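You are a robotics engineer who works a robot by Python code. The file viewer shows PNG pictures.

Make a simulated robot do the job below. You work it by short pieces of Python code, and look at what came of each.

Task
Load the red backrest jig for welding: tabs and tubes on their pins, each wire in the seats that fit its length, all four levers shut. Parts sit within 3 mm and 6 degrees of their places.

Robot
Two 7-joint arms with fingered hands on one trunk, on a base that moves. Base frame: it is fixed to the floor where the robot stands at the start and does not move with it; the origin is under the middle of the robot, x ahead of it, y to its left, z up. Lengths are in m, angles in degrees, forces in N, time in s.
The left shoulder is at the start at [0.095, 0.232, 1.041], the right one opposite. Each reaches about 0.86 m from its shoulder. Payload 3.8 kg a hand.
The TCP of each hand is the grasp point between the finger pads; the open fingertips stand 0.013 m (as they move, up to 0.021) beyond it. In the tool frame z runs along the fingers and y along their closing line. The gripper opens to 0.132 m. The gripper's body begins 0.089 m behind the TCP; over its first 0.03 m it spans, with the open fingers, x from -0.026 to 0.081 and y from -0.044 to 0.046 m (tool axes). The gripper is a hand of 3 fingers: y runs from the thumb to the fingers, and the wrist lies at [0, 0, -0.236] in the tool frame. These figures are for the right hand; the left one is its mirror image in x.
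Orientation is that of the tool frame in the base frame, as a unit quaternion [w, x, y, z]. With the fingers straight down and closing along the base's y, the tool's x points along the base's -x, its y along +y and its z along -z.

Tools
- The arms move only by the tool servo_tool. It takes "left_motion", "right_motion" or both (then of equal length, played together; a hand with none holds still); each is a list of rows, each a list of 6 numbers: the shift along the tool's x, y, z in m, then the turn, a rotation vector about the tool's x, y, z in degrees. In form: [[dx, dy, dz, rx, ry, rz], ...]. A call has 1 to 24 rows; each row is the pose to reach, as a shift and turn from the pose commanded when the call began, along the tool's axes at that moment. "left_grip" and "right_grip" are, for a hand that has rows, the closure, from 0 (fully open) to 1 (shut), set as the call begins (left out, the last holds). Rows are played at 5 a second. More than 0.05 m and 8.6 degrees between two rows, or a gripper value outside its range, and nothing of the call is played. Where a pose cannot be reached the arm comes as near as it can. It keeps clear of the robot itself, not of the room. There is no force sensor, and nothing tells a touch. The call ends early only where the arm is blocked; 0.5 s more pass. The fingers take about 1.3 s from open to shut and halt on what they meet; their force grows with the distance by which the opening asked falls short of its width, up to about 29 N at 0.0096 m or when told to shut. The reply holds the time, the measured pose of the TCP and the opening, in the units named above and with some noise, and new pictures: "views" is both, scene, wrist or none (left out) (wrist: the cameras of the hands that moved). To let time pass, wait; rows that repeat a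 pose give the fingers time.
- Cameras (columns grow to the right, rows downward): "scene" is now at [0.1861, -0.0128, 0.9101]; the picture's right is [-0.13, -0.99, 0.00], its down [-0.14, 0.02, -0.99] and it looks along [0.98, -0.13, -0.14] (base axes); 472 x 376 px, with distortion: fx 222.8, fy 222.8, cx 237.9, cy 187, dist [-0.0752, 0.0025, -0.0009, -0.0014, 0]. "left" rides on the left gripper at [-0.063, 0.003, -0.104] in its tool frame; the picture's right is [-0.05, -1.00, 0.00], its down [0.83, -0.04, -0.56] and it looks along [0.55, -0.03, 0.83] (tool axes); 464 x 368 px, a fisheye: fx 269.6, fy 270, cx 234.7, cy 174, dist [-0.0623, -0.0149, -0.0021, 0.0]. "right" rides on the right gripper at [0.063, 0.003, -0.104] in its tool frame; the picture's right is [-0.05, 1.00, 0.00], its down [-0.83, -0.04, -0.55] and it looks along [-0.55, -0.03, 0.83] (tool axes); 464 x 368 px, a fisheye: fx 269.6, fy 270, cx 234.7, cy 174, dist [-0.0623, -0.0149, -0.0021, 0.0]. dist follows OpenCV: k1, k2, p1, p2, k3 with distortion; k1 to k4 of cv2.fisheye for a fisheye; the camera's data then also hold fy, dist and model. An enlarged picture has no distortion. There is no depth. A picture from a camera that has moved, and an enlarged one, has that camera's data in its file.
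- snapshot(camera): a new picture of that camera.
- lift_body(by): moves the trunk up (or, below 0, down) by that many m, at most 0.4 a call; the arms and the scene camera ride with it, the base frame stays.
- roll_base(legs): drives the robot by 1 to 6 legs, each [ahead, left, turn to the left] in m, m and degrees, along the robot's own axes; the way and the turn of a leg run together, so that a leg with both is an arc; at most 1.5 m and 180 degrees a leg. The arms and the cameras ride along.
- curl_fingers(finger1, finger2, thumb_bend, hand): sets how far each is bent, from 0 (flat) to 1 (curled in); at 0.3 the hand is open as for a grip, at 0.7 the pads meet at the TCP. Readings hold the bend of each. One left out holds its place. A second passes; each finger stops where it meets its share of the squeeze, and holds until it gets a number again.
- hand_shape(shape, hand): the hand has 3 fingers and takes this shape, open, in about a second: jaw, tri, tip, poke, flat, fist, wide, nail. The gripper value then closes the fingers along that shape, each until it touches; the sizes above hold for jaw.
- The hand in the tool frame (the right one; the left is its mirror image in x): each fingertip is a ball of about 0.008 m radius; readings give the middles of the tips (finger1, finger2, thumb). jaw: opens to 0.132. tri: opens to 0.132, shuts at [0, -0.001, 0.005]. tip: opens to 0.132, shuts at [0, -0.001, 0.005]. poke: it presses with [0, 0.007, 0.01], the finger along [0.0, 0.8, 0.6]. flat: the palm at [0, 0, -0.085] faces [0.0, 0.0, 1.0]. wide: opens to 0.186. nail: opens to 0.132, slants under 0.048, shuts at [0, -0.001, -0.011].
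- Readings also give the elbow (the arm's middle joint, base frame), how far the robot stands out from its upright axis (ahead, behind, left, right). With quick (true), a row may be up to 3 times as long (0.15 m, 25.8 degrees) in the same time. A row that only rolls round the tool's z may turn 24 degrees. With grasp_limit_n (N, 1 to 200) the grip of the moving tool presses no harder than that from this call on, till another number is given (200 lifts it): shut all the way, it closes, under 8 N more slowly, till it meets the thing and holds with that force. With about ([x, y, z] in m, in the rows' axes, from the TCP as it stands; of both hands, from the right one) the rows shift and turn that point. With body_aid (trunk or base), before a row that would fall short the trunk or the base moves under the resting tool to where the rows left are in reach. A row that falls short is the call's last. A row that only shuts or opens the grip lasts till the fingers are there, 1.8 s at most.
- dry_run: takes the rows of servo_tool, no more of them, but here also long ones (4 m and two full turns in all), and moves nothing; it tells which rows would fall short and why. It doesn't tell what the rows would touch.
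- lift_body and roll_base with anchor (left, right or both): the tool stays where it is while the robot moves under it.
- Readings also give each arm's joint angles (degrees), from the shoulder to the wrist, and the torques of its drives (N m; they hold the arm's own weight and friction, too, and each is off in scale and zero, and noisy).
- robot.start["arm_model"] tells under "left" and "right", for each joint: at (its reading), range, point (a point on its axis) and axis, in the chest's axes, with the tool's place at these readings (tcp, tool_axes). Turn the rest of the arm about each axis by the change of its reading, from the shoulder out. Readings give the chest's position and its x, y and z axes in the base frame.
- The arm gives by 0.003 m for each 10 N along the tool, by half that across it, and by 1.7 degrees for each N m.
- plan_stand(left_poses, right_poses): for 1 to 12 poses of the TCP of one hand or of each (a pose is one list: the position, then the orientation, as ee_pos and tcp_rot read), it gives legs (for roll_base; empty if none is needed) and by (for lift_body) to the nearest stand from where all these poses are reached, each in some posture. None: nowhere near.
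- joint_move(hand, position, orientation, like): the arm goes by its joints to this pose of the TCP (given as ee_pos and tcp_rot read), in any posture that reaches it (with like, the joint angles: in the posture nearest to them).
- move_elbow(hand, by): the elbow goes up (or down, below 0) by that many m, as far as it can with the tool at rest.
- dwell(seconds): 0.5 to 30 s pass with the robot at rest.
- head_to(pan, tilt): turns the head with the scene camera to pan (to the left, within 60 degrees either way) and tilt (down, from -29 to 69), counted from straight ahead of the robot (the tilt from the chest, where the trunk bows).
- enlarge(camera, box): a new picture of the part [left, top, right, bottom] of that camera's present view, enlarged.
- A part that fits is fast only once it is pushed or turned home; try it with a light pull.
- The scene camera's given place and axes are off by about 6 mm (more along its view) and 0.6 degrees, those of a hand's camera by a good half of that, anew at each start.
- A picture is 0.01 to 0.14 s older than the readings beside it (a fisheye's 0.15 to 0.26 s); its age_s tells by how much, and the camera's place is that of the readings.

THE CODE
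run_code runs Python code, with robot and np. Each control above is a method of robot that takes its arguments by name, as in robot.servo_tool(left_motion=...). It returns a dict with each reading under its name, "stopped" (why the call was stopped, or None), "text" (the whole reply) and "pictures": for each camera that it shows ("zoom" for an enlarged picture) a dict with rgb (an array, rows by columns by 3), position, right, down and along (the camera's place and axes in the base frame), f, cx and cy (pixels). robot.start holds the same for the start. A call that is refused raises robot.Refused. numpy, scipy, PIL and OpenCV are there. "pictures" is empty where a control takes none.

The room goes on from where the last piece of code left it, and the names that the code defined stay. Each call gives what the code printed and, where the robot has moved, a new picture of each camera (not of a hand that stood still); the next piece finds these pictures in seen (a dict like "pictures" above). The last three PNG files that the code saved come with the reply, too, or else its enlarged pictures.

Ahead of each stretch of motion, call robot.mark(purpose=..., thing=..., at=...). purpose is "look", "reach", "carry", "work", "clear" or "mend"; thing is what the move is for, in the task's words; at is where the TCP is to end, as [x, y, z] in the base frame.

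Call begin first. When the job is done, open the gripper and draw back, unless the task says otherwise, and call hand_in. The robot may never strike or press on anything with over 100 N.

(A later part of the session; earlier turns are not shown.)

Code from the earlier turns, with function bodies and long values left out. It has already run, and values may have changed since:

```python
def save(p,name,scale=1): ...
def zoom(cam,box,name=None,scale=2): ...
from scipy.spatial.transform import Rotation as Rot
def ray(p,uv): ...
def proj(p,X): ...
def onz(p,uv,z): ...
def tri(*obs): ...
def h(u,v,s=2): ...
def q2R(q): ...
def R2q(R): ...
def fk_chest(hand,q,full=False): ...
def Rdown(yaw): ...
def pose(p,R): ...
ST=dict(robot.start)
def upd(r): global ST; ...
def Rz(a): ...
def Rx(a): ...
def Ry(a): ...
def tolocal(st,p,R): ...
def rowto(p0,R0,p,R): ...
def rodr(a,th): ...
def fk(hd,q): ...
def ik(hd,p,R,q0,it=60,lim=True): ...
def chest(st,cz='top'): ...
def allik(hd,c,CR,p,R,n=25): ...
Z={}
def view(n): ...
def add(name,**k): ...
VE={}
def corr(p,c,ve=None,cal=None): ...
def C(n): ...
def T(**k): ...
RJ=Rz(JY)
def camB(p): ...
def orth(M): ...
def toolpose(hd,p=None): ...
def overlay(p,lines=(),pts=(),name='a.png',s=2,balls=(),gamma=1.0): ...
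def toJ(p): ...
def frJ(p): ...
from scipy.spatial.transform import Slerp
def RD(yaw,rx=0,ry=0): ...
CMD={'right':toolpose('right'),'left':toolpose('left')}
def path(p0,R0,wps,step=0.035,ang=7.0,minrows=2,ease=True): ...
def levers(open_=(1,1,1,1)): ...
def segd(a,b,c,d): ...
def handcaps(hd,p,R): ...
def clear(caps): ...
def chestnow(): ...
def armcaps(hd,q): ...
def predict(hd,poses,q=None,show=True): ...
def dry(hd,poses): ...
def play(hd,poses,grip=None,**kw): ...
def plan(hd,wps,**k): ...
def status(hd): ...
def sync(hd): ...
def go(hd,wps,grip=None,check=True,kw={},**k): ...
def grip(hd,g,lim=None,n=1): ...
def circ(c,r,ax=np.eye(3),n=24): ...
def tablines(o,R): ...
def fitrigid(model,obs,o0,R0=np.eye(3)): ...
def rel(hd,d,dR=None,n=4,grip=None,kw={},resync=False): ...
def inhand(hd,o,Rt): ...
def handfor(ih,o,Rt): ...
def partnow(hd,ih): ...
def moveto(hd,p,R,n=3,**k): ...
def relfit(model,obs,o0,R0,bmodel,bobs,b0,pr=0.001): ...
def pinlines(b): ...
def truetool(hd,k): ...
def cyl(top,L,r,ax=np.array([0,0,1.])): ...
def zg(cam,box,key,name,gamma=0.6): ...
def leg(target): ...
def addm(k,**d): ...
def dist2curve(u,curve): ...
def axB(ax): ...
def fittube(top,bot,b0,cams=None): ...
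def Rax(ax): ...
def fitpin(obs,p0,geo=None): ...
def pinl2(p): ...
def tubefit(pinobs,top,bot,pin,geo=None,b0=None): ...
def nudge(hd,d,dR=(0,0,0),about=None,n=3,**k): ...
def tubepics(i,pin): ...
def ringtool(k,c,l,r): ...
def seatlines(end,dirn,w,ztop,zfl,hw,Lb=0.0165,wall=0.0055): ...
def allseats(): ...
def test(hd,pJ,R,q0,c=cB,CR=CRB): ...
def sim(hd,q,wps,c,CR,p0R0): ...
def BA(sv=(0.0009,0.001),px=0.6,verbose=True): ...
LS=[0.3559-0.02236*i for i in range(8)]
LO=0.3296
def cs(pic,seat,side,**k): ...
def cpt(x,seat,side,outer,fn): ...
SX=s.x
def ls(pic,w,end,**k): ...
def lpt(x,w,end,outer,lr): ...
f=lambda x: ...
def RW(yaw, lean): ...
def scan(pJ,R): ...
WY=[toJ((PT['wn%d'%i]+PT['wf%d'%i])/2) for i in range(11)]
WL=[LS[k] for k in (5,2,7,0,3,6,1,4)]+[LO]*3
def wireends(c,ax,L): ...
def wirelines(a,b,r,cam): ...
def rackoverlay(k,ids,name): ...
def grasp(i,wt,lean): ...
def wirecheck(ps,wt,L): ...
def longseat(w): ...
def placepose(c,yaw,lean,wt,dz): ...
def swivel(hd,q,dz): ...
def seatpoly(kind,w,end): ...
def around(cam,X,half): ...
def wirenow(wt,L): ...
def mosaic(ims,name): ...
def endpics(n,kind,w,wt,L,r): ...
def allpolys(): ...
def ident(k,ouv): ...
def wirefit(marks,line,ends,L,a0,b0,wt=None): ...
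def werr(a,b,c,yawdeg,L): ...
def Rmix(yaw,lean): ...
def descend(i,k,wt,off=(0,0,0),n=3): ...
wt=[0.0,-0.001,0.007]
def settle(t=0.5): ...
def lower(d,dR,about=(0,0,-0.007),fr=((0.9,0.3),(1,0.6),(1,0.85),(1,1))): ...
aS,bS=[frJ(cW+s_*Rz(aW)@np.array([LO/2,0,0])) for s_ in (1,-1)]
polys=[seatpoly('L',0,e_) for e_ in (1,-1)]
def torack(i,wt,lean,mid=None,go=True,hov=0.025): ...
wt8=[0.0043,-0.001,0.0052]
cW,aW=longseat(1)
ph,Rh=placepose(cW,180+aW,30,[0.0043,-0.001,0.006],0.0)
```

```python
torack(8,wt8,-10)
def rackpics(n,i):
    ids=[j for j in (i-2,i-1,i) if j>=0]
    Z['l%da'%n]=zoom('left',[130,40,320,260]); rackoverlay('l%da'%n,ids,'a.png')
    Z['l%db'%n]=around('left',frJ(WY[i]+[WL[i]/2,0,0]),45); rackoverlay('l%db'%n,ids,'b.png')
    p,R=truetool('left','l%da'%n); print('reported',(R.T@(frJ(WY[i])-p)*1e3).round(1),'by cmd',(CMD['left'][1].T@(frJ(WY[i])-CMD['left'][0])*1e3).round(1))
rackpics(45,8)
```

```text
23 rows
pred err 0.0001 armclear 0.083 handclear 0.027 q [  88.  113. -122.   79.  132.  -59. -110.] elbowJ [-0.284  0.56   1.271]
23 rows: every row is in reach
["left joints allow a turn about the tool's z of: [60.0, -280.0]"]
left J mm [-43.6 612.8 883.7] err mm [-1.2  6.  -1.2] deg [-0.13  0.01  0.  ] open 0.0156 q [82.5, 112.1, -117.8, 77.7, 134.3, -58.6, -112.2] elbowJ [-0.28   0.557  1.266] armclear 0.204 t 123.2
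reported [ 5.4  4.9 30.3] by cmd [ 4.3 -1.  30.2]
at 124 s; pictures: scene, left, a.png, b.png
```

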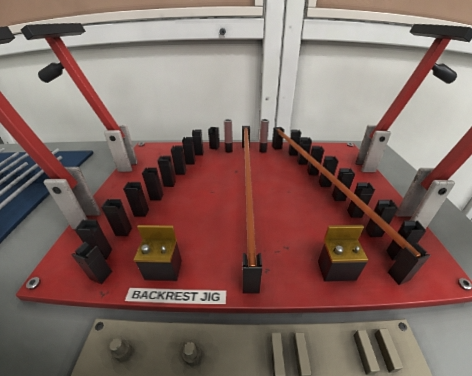

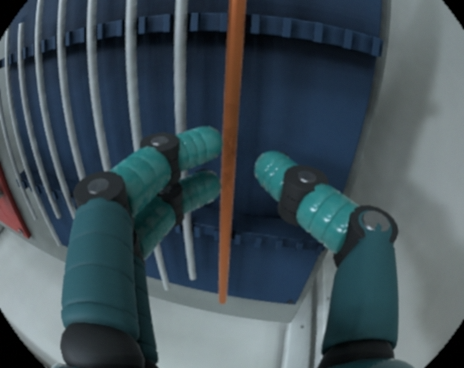

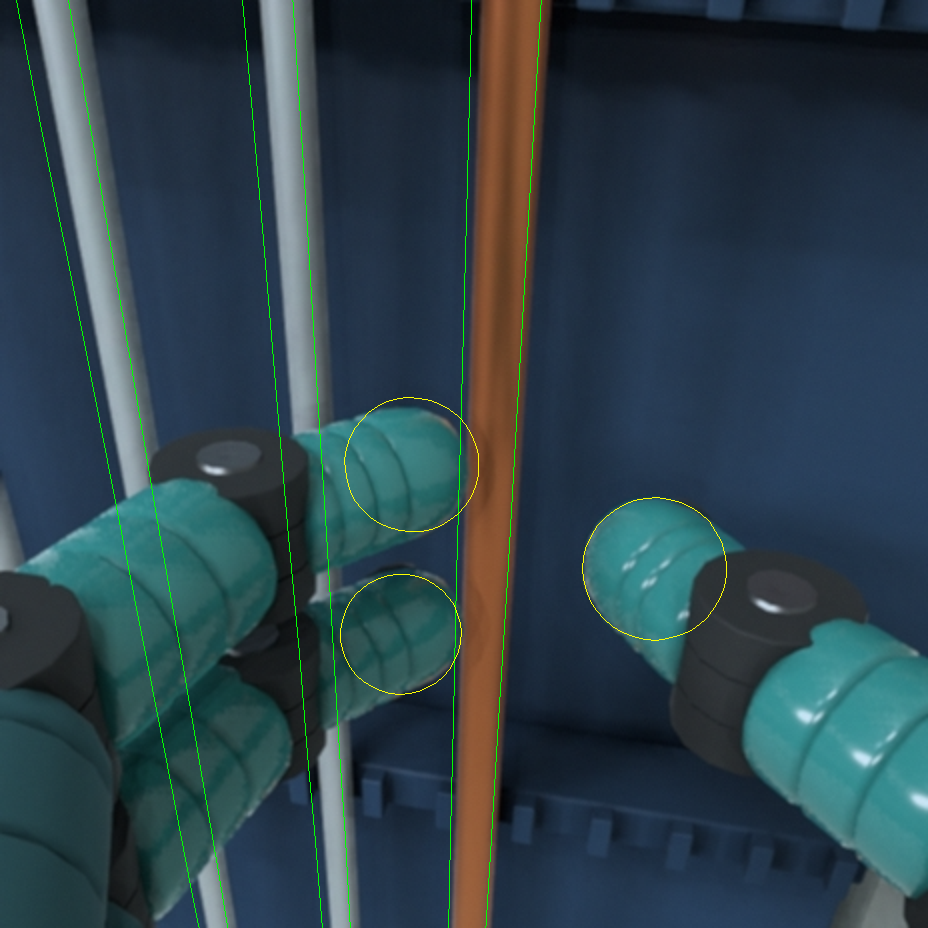

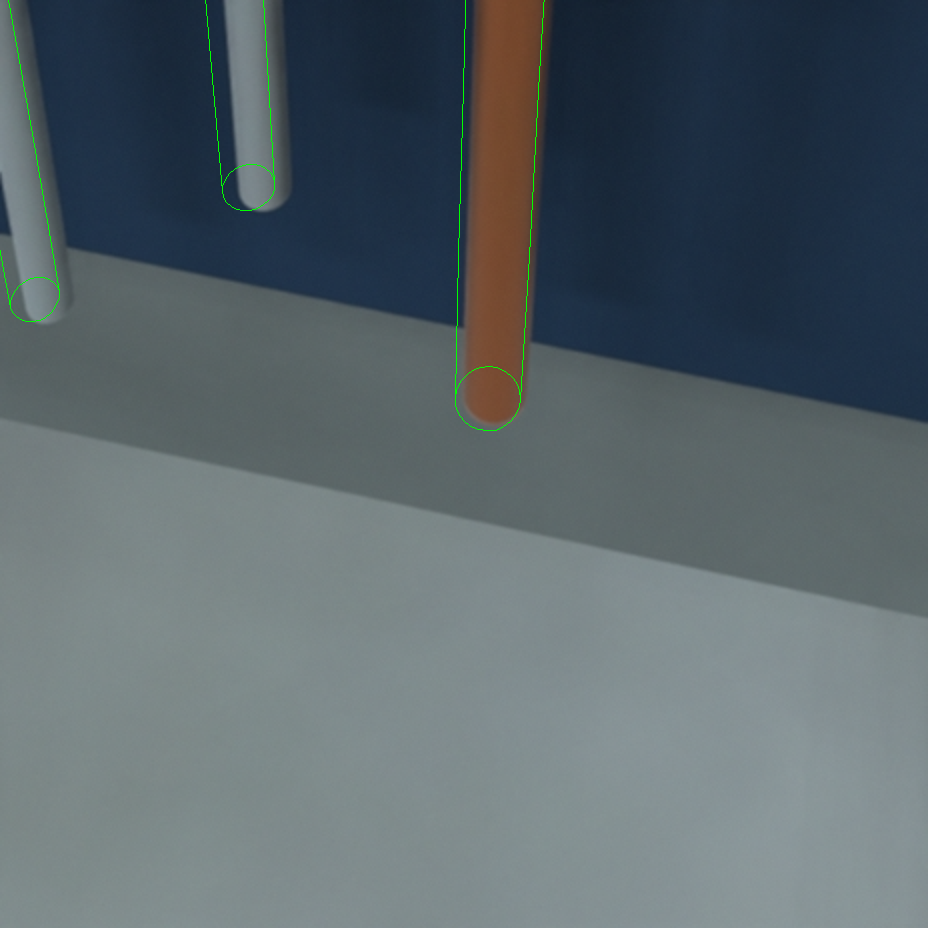

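```python
descend(8,'l45a',[0.0043,-0.001,0.0055],off=(-0.5,-0.9,0.7)); settle()
rackpics(46,8)
```

```text
cur [ 4.9  4.  31. ]
["left joints allow a turn about the tool's z of: [60.0, -280.0]"]
left J mm [-42.5 598.7 860.5] err mm [-0.7  1.3 -0.2] deg [-0.22  0.05  0.03] open 0.0156 q [80.3, 109.9, -119.1, 79.2, 136.0, -54.0, -112.0] elbowJ [-0.269  0.554  1.265] armclear 0.202 t 124.6
reported [ 4.4 -4.9  4.7] by cmd [ 3.7 -6.   4.7]
at 125 s; pictures: scene, left, a.png, b.png
```

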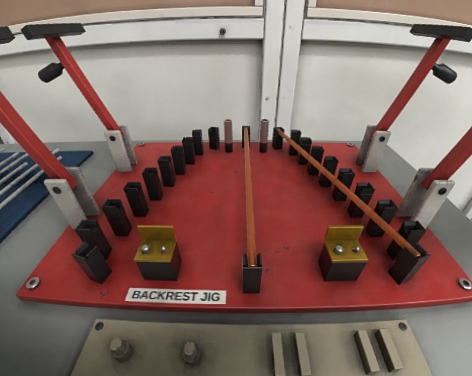

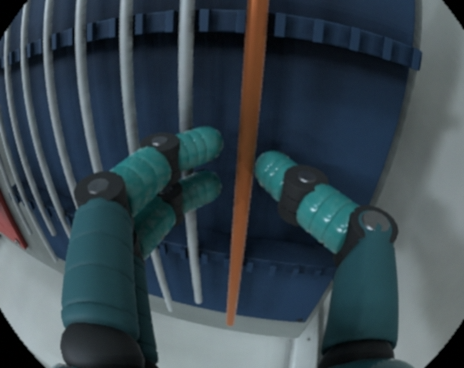

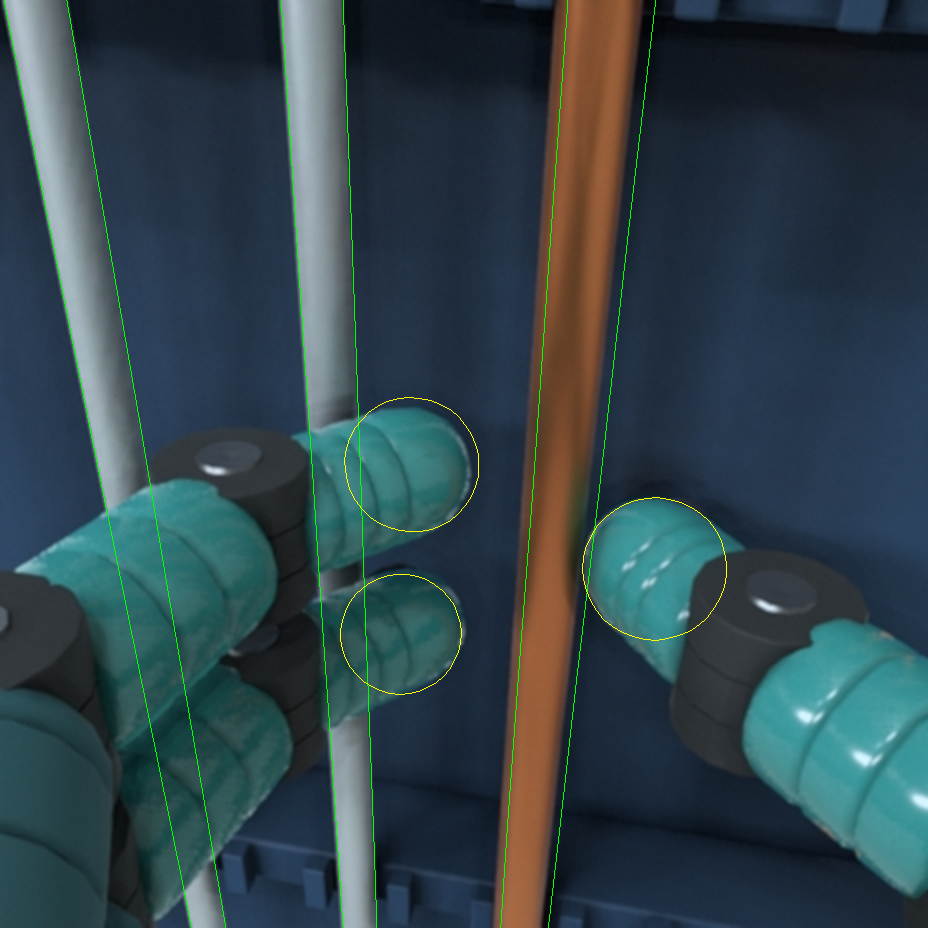

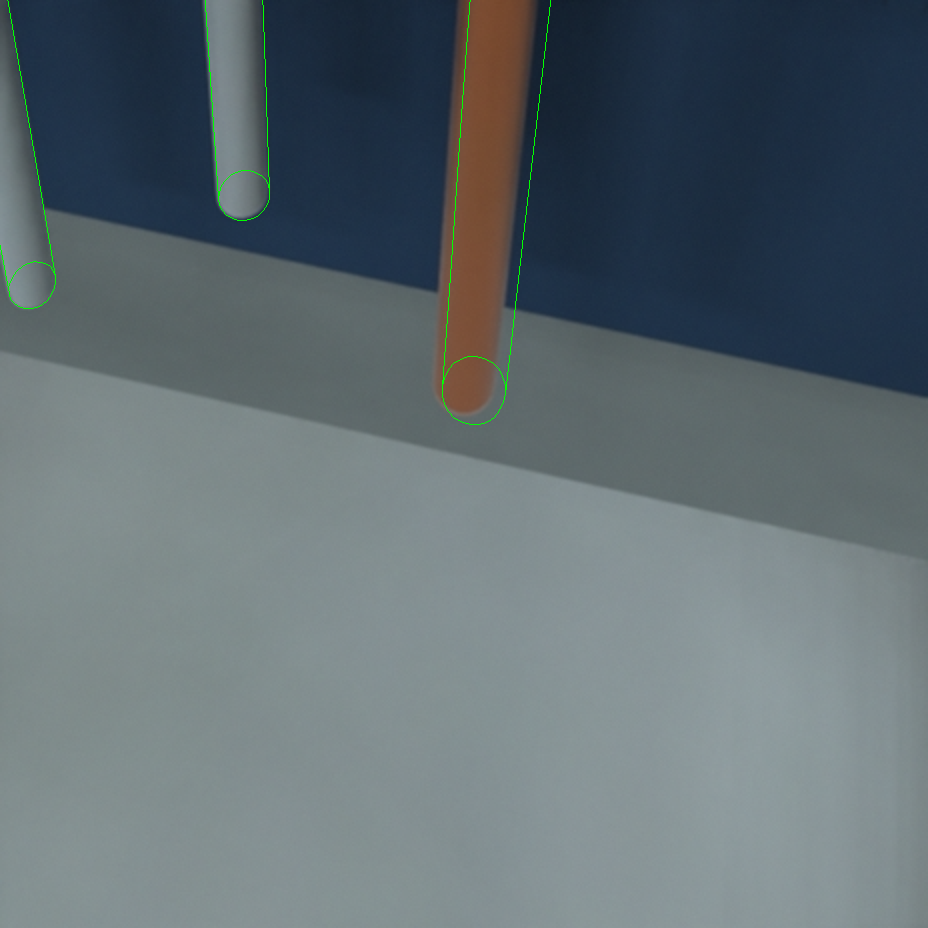

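```python
p0,R0=CMD['left']
play('left',[(p0-R0[:,1]*0.0015,R0)]*3,grip=1.0,grasp_limit_n=15); print(ST['left_opening'],ST['left_fingertips'])
wt=[0.0035,-0.001,0.0058]
p0,R0=CMD['left']
ph,Rh=placepose(cW,180+aW,30,wt,0.020)
wps=[(p0+[0,0,0.022],R0),(frJ([-0.038,0.58,0.98]),RW(180,-8)),(frJ([-0.03,0.47,1.10]),RW(178,0)),(frJ([-0.015,0.27,1.125]),RW(174,10)),(frJ([-0.005,0.115,1.07]),RW(167,22)),(ph+RJ@[0,-0.012,0.07],Rh),(ph,Rh)]
ps=[(p0+[0,0,0.007],R0)]+path(p0+[0,0,0.007],R0,wps,step=0.044,ang=8); print(len(ps)); q=predict('left',ps); dry('left',ps); wirecheck(ps,wt,LO)
for p,R in ps[::2]: print(toJ(p).round(3),round(clear(handcaps('left',p,R)),3))
```

```text
["left joints allow a turn about the tool's z of: [60.0, -280.0]"]
left J mm [-42.6 601.  861.2] err mm [-0.9  2.   0.8] deg [-0.19  0.   -0.05] open 0.0048 q [80.3, 109.7, -119.1, 78.7, 136.3, -54.2, -112.3] elbowJ [-0.269  0.555  1.266] armclear 0.201 t 126.3
0.0048 [[-0.0116, 0.0067, 0.0053], [0.0118, 0.0063, 0.0051], [-0.0008, -0.0132, 0.0045]]
23
pred err 0.0001 armclear 0.064 handclear 0.029 q [ 95.  45. -92. 102.  82. -99. -14.] elbowJ [-0.054  0.281  1.202]
23 rows: every row is in reach
wire clear 0.048 at row 13, max y 0.690
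[-0.042  0.599  0.867] 0.245
[-0.04   0.594  0.929] 0.235
[-0.037  0.571  1.001] 0.207
[-0.033  0.519  1.069] 0.172
[-0.029  0.456  1.104] 0.131
[-0.023  0.38   1.117] 0.075
[-0.017  0.298  1.124] 0.032
[-0.012  0.216  1.118] 0.041
[-0.006  0.134  1.089] 0.093
[-0.004  0.107  1.037] 0.115
[-0.002  0.101  0.952] 0.095
[-0.002  0.113  0.897] 0.072
at 126 s; pictures: scene, left
```

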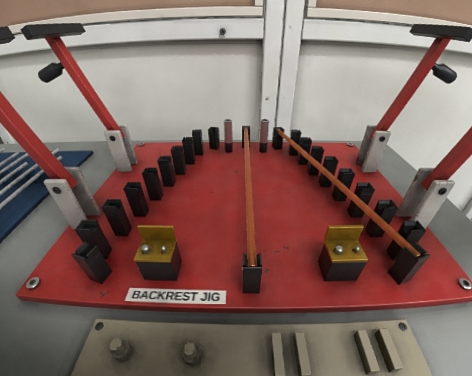

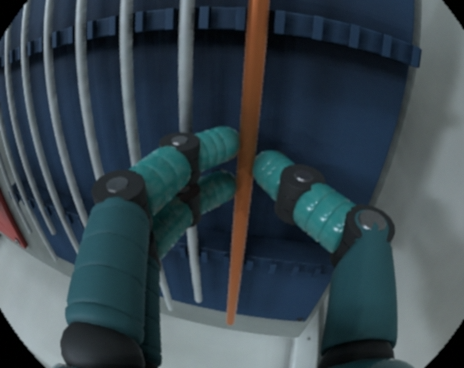

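```python
print([j['range'] for j in robot.start['arm_model']['left']['joints']] if 'joints' in robot.start['arm_model']['left'] else robot.start['arm_model']['left'].keys())
robot.mark(purpose='carry',thing='long wire',at=list(ph-[0,0,0.02]))
play('left',ps); settle()
VE['s47']=VE['s34'].copy(); VE['r47']=VE['r34'].copy()
wt=[0.0035,(ST['left_fingertips'][0][1]+ST['left_fingertips'][1][1])/4+ST['left_fingertips'][2][1]/2,0.0058]; print(wt)
endpics(47,'L',1,wt,LO,0.0037)
```

```text
dict_keys(['at', 'range', 'point', 'axis', 'slides', 'tcp', 'tool_axes'])
["left joints allow a turn about the tool's z of: [150.0, -180.0]"]
left J mm [ -4.  112.1 893.8] err mm [-1.7 -0.6 -2.8] deg [-0.06 -0.17 -0.16] open 0.0047 q [101.5, 44.0, -102.1, 102.3, 86.7, -91.6, -12.8] elbowJ [-0.058  0.269  1.233] armclear 0.088 t 131.6
[0.0035, -0.003475, 0.0058]
model ends [-156.1  166.   890.1] [158.4  67.4 890.9]
at 132 s; pictures: scene, left, a.png, b.png, c.png
```

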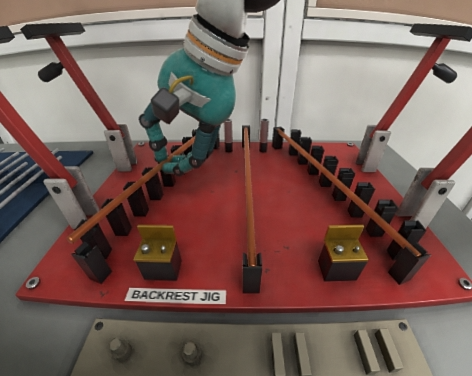

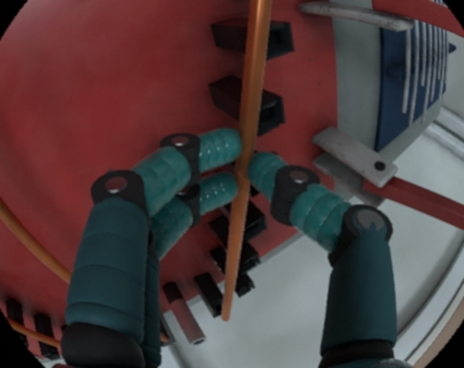

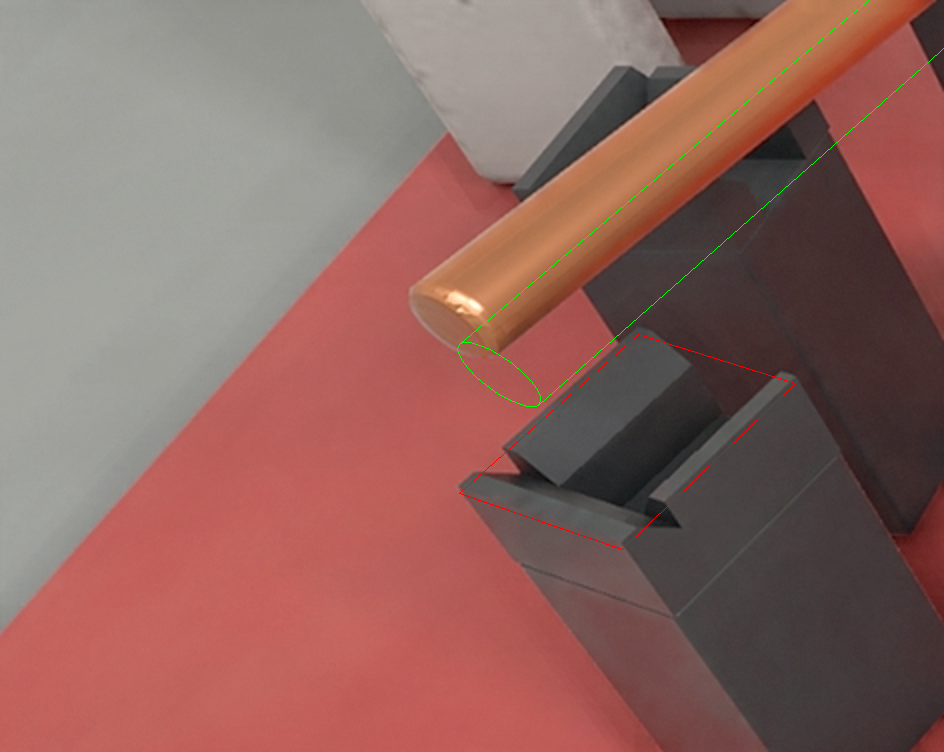

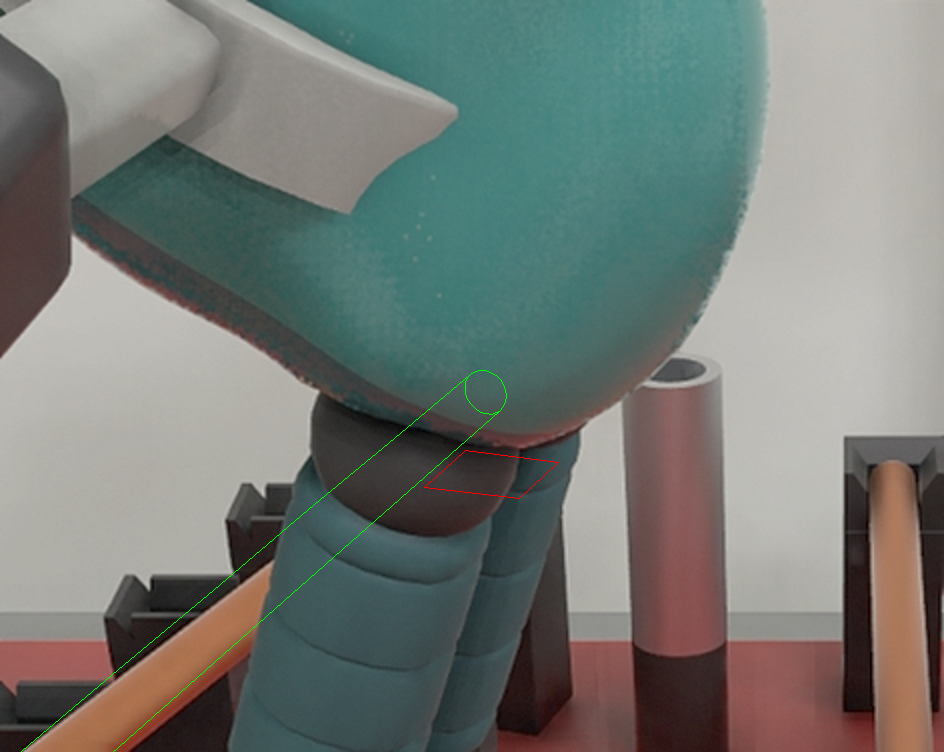

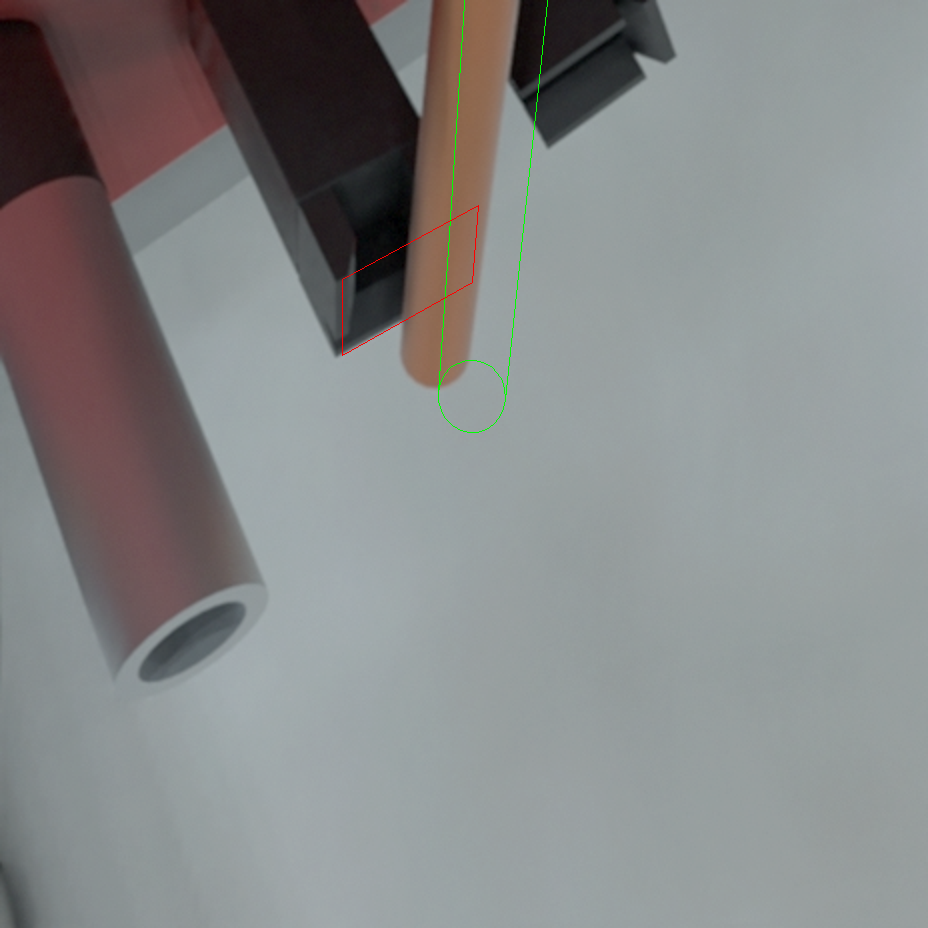

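```python
Z['l47c']=zoom('left',[190,0,330,150]); a0,b0=wirenow(wt,LO)
overlay(C('l47c'),wirelines(a0,b0,0.0037,C('l47c'))+allpolys(),name='a.png',gamma=0.55)
Z['s47c']=zoom('scene',[120,120,220,210]); overlay(C('s47c'),wirelines(a0,b0,0.0037,C('s47c'))+allpolys(),name='b.png',gamma=0.7)
```

```text
at 132 s; pictures: a.png, b.png
```

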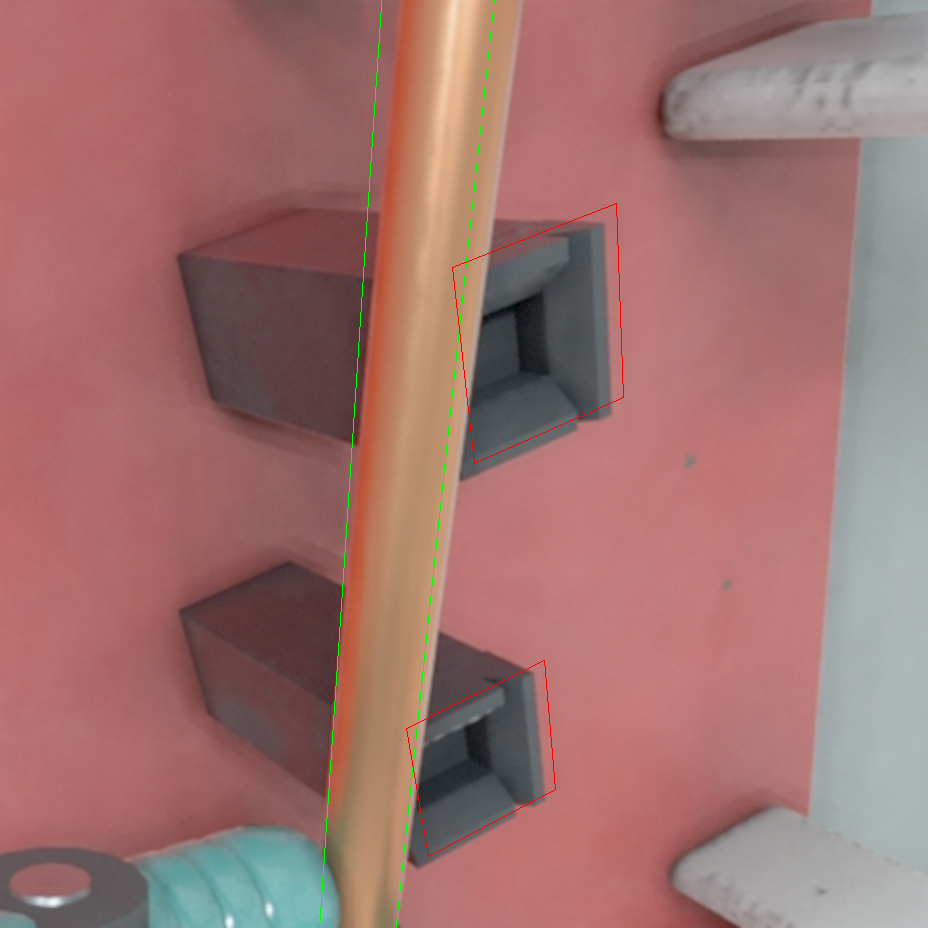

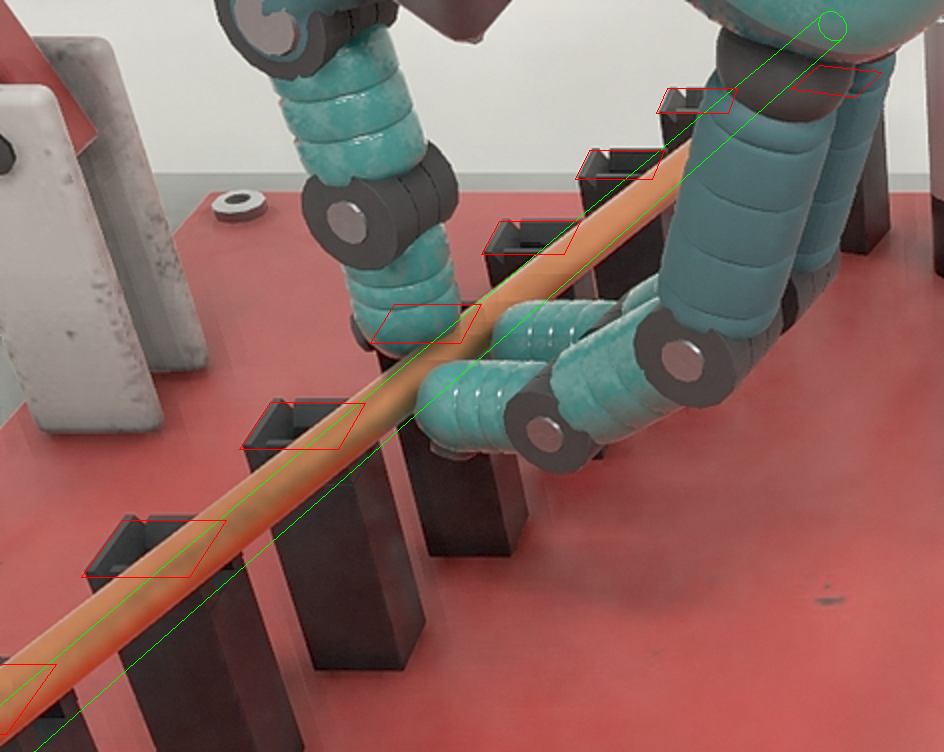

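```python
marks={'s47a':[((640,335),(640,327)),((795,382),(788,372)),((622,549),(625,545)),((459,492),(459,487))],
 'l47b':[((342,355),(337,357)),((342,279),(338,281))],
 'l47c':[((616,204),(603,223)),((623,397),(611,414)),((474,462),(461,480)),((544,661),(532,672)),((555,789),(544,799)),((428,856),(418,867))],
 's47c':[((127,520),(127,515)),((83,577),(85,573)),((273,403),(273,399)),((483,254),(484,252)),((591,150),(591,149))]}
line={'s47a':[(860,0),(660,160)],'s47b':[(200,653),(120,713)],'l47b':[(474,0),(455,180)],'l47c':[(460,0),(418,400),(385,700)],'s47c':[(0,704),(200,548),(600,238),(660,190)]}
ends={'s47a':{'a':(455,322)},'l47b':{'b':(435,352)}}
a,b=wirefit(marks,line,ends,LO,a0,b0); e,rot=werr(a,b,cW,aW,LO)
for k,nm in(('s47a','a.png'),('s47c','b.png'),('l47b','c.png')): overlay(C(k),wirelines(a,b,0.0037,C(k))+allpolys(),name=nm,gamma=0.7)
```

```text
l47 [-1.3  1.   0.8] [-0.    0.01 -0.07] | s47 [-0.3  0.1 -0.4] [-0.01 -0.01  0.04] | 
res [ 0.1  0.2  2.4  1.3 -0.4 -0.8  0.5 -0.2 -0.1 -0.2 -0.4  0.1 -0.7  0.  -0.7 -0.2  0.5 -0.3  0.4  0.2  0.4  0.3  0.5  0.1 -1.3  0.6 -1.  -0.  -0.2  0.1 -0.4
 -0.1  0.2 -0.5 -0.3  0.2 -0.3 -0.9  0.5 -0.   1.2 -0.4 -1.1 -0.5 -0.3  0.9  0.7 -0.3 -0.3  0.   0. ]
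ends [-154.6  168.9  893.8] [158.6  66.7 885. ] sd [0.4 0.3 0.4] [0.12 0.1 ]
in hand [ 5.5 -3.2  7.9] [1.35 1.13] true-cmd [-2.9  0.4 -1.9]
centre err mm [-0.1  2.6 17.4] end errs [ 0.7  4.8 21.8] [-0.9  0.3 13. ] fix rot [-0.45 -1.45  0.82]
at 132 s; pictures: a.png, b.png, c.png
```

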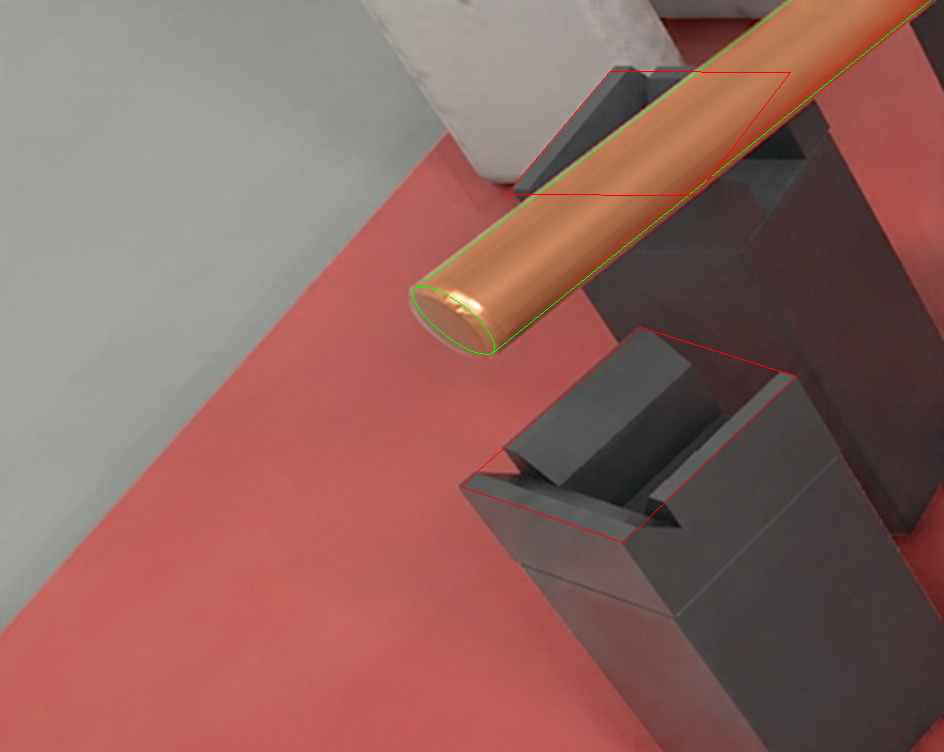

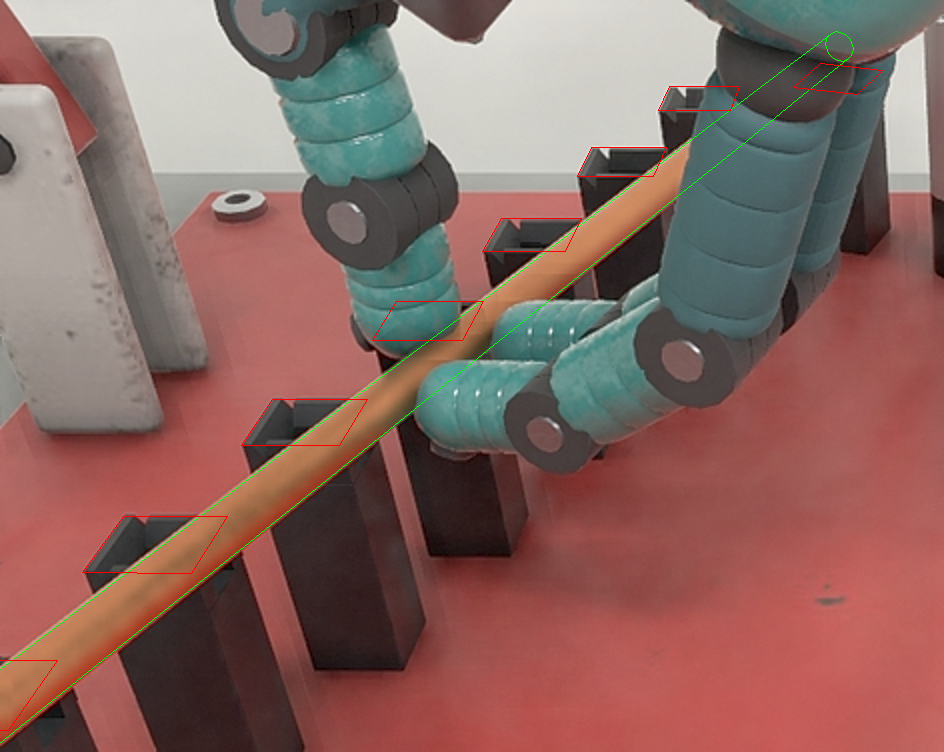

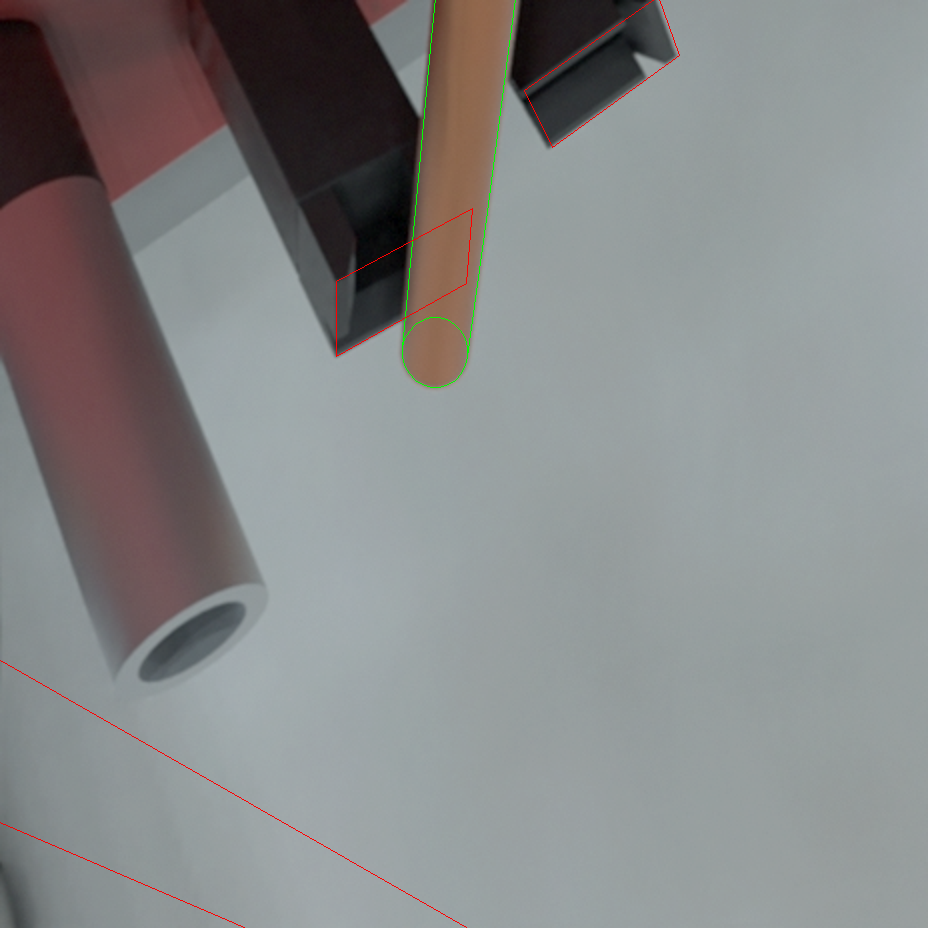

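```python
p,R=truetool('left','l47b'); ab=((a+b)/2-p)@RJ
lower([0.1,-2.6,-16.5],rot,about=ab,fr=((0.6,0.1),(1,0.3),(1,0.6),(1,0.85),(1,1))); settle()
def seatpics(n,kind,w,r,cams=('s','s','l')):
    if kind=='L': c,y=longseat(w); c[2]=0.872; L=LO
    else: c=np.array([SX[0]+SX[2]*(w-3.5),SX[1],ZC]); y=90; L=LS[w]
    A,B=[frJ(c+s_*Rz(y)@np.array([L/2,0,0])) for s_ in (1,-1)]
    pol=[seatpoly(kind,w,e_) for e_ in (1,-1)]
    VE['s%d'%n]=VE['s47'].copy(); VE['r%d'%n]=VE['r34'].copy()
    R=CMD['left'][1]; E=A if (A-B)@R[:,0]>0 else B
    Z['s%da'%n]=around('scene',A,25); Z['s%db'%n]=around('scene',B,25); Z['l%db'%n]=around('left',E,40)
    for k,nm in(('s%da'%n,'a.png'),('s%db'%n,'b.png'),('l%db'%n,'c.png')): overlay(C(k),wirelines(A,B,r,C(k))+pol,name=nm,gamma=0.7)
seatpics(48,'L',1,0.0037)
```

```text
["left joints allow a turn about the tool's z of: [160.0, -180.0]"]
left J mm [ -3.4 110.2 879.9] err mm [-1.1  0.2  0. ] deg [ 0.17 -0.01 -0.1 ] open 0.0047 q [100.1, 42.6, -102.6, 101.2, 84.9, -90.6, -10.7] elbowJ [-0.056  0.263  1.222] armclear 0.081 t 133.3
at 134 s; pictures: scene, left, a.png, b.png, c.png
```

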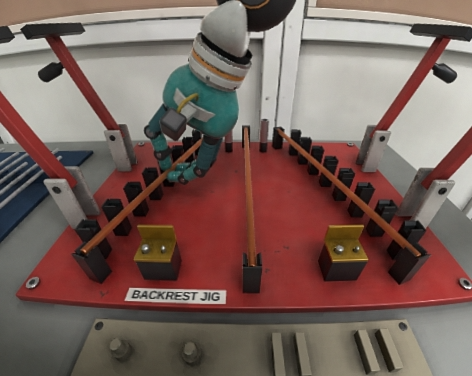

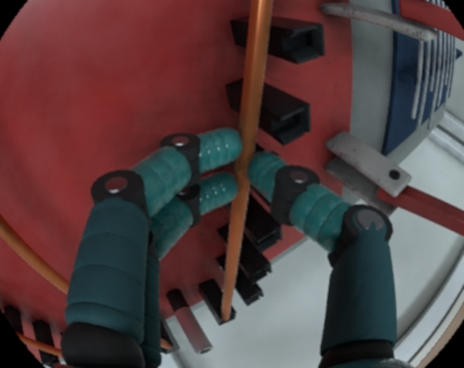

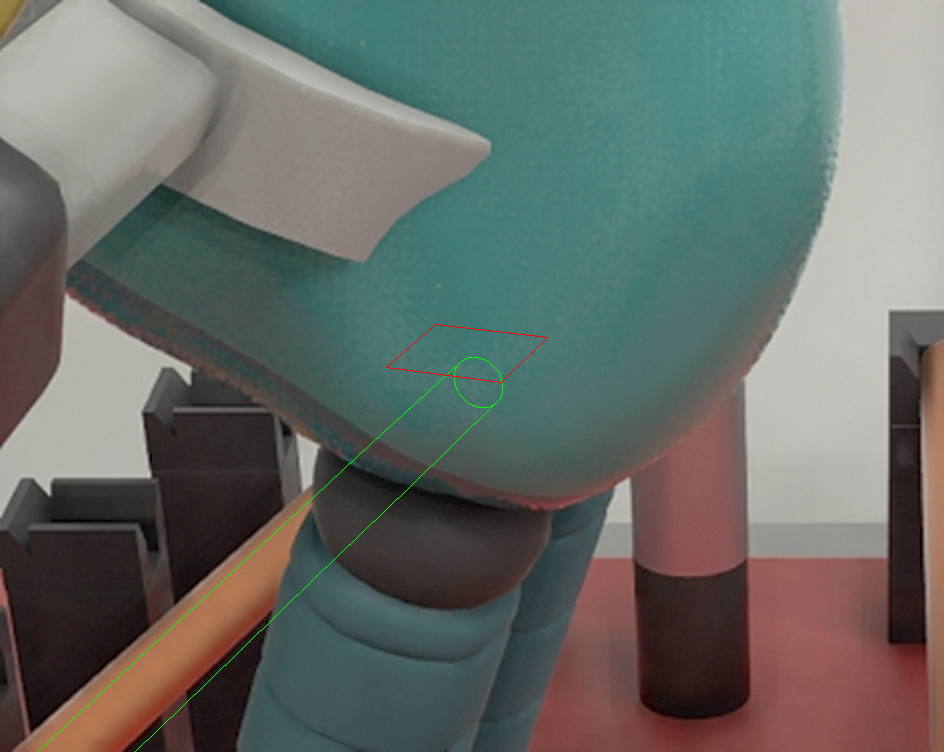

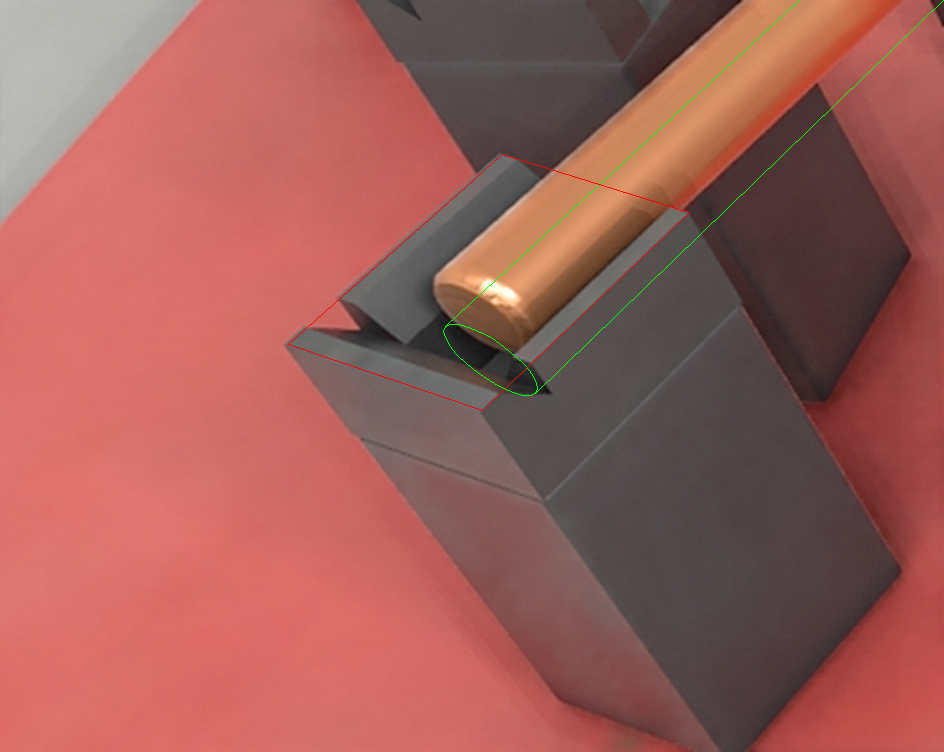

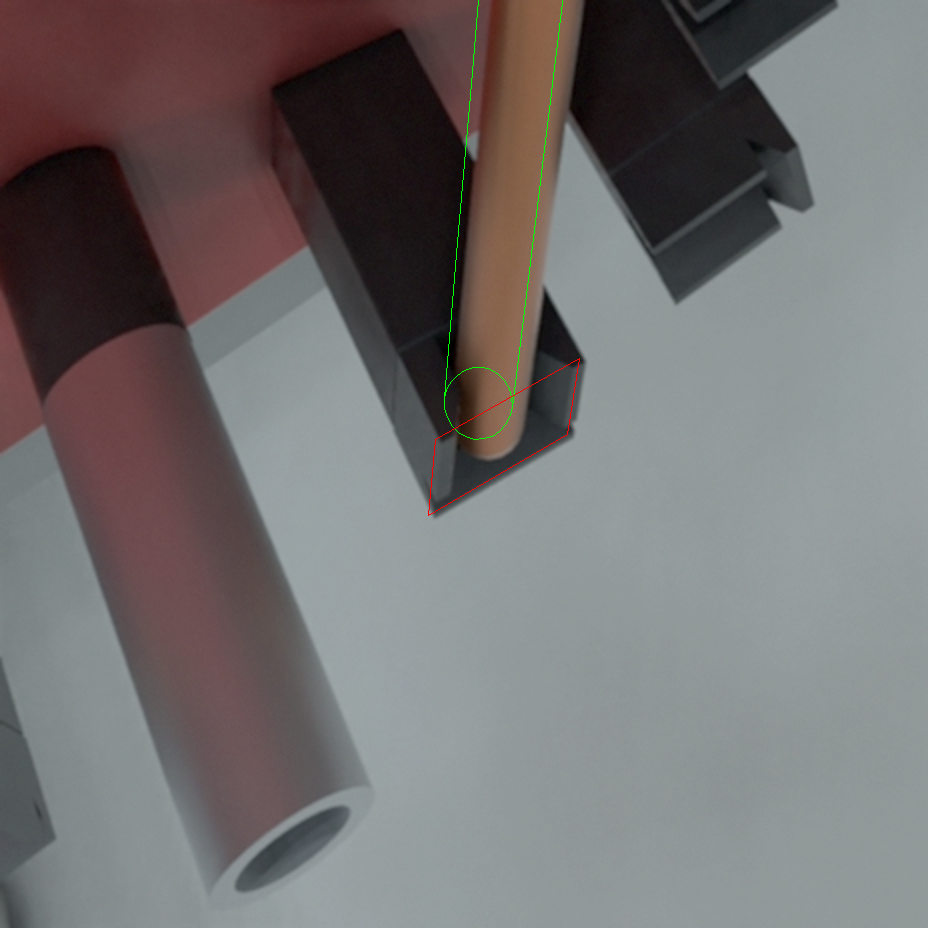

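```python
nudge('left',[-0.9,0,-2.0],n=1)
robot.mark(purpose='clear',thing='long wire',at=list(CMD['left'][0]+[0,0,0.05]))
grip('left',0.885,n=2)
seatpics(49,'L',1,0.0037)
```

```text
["left joints allow a turn about the tool's z of: [160.0, -180.0]"]
left J mm [ -4.3 108.4 876.6] err mm [-1.1 -1.6 -1.2] deg [ 0.08 -0.09 -0.14] open 0.0047 q [99.9, 42.5, -102.7, 101.3, 84.6, -90.5, -10.5] elbowJ [-0.056  0.262  1.226] armclear 0.079 t 134.4
open 0.0144 [[-0.0121, 0.015, 0.005], [0.0116, 0.0156, 0.0051], [0.0002, -0.016, 0.0036]] None
at 136 s; pictures: scene, left, a.png, b.png, c.png
```

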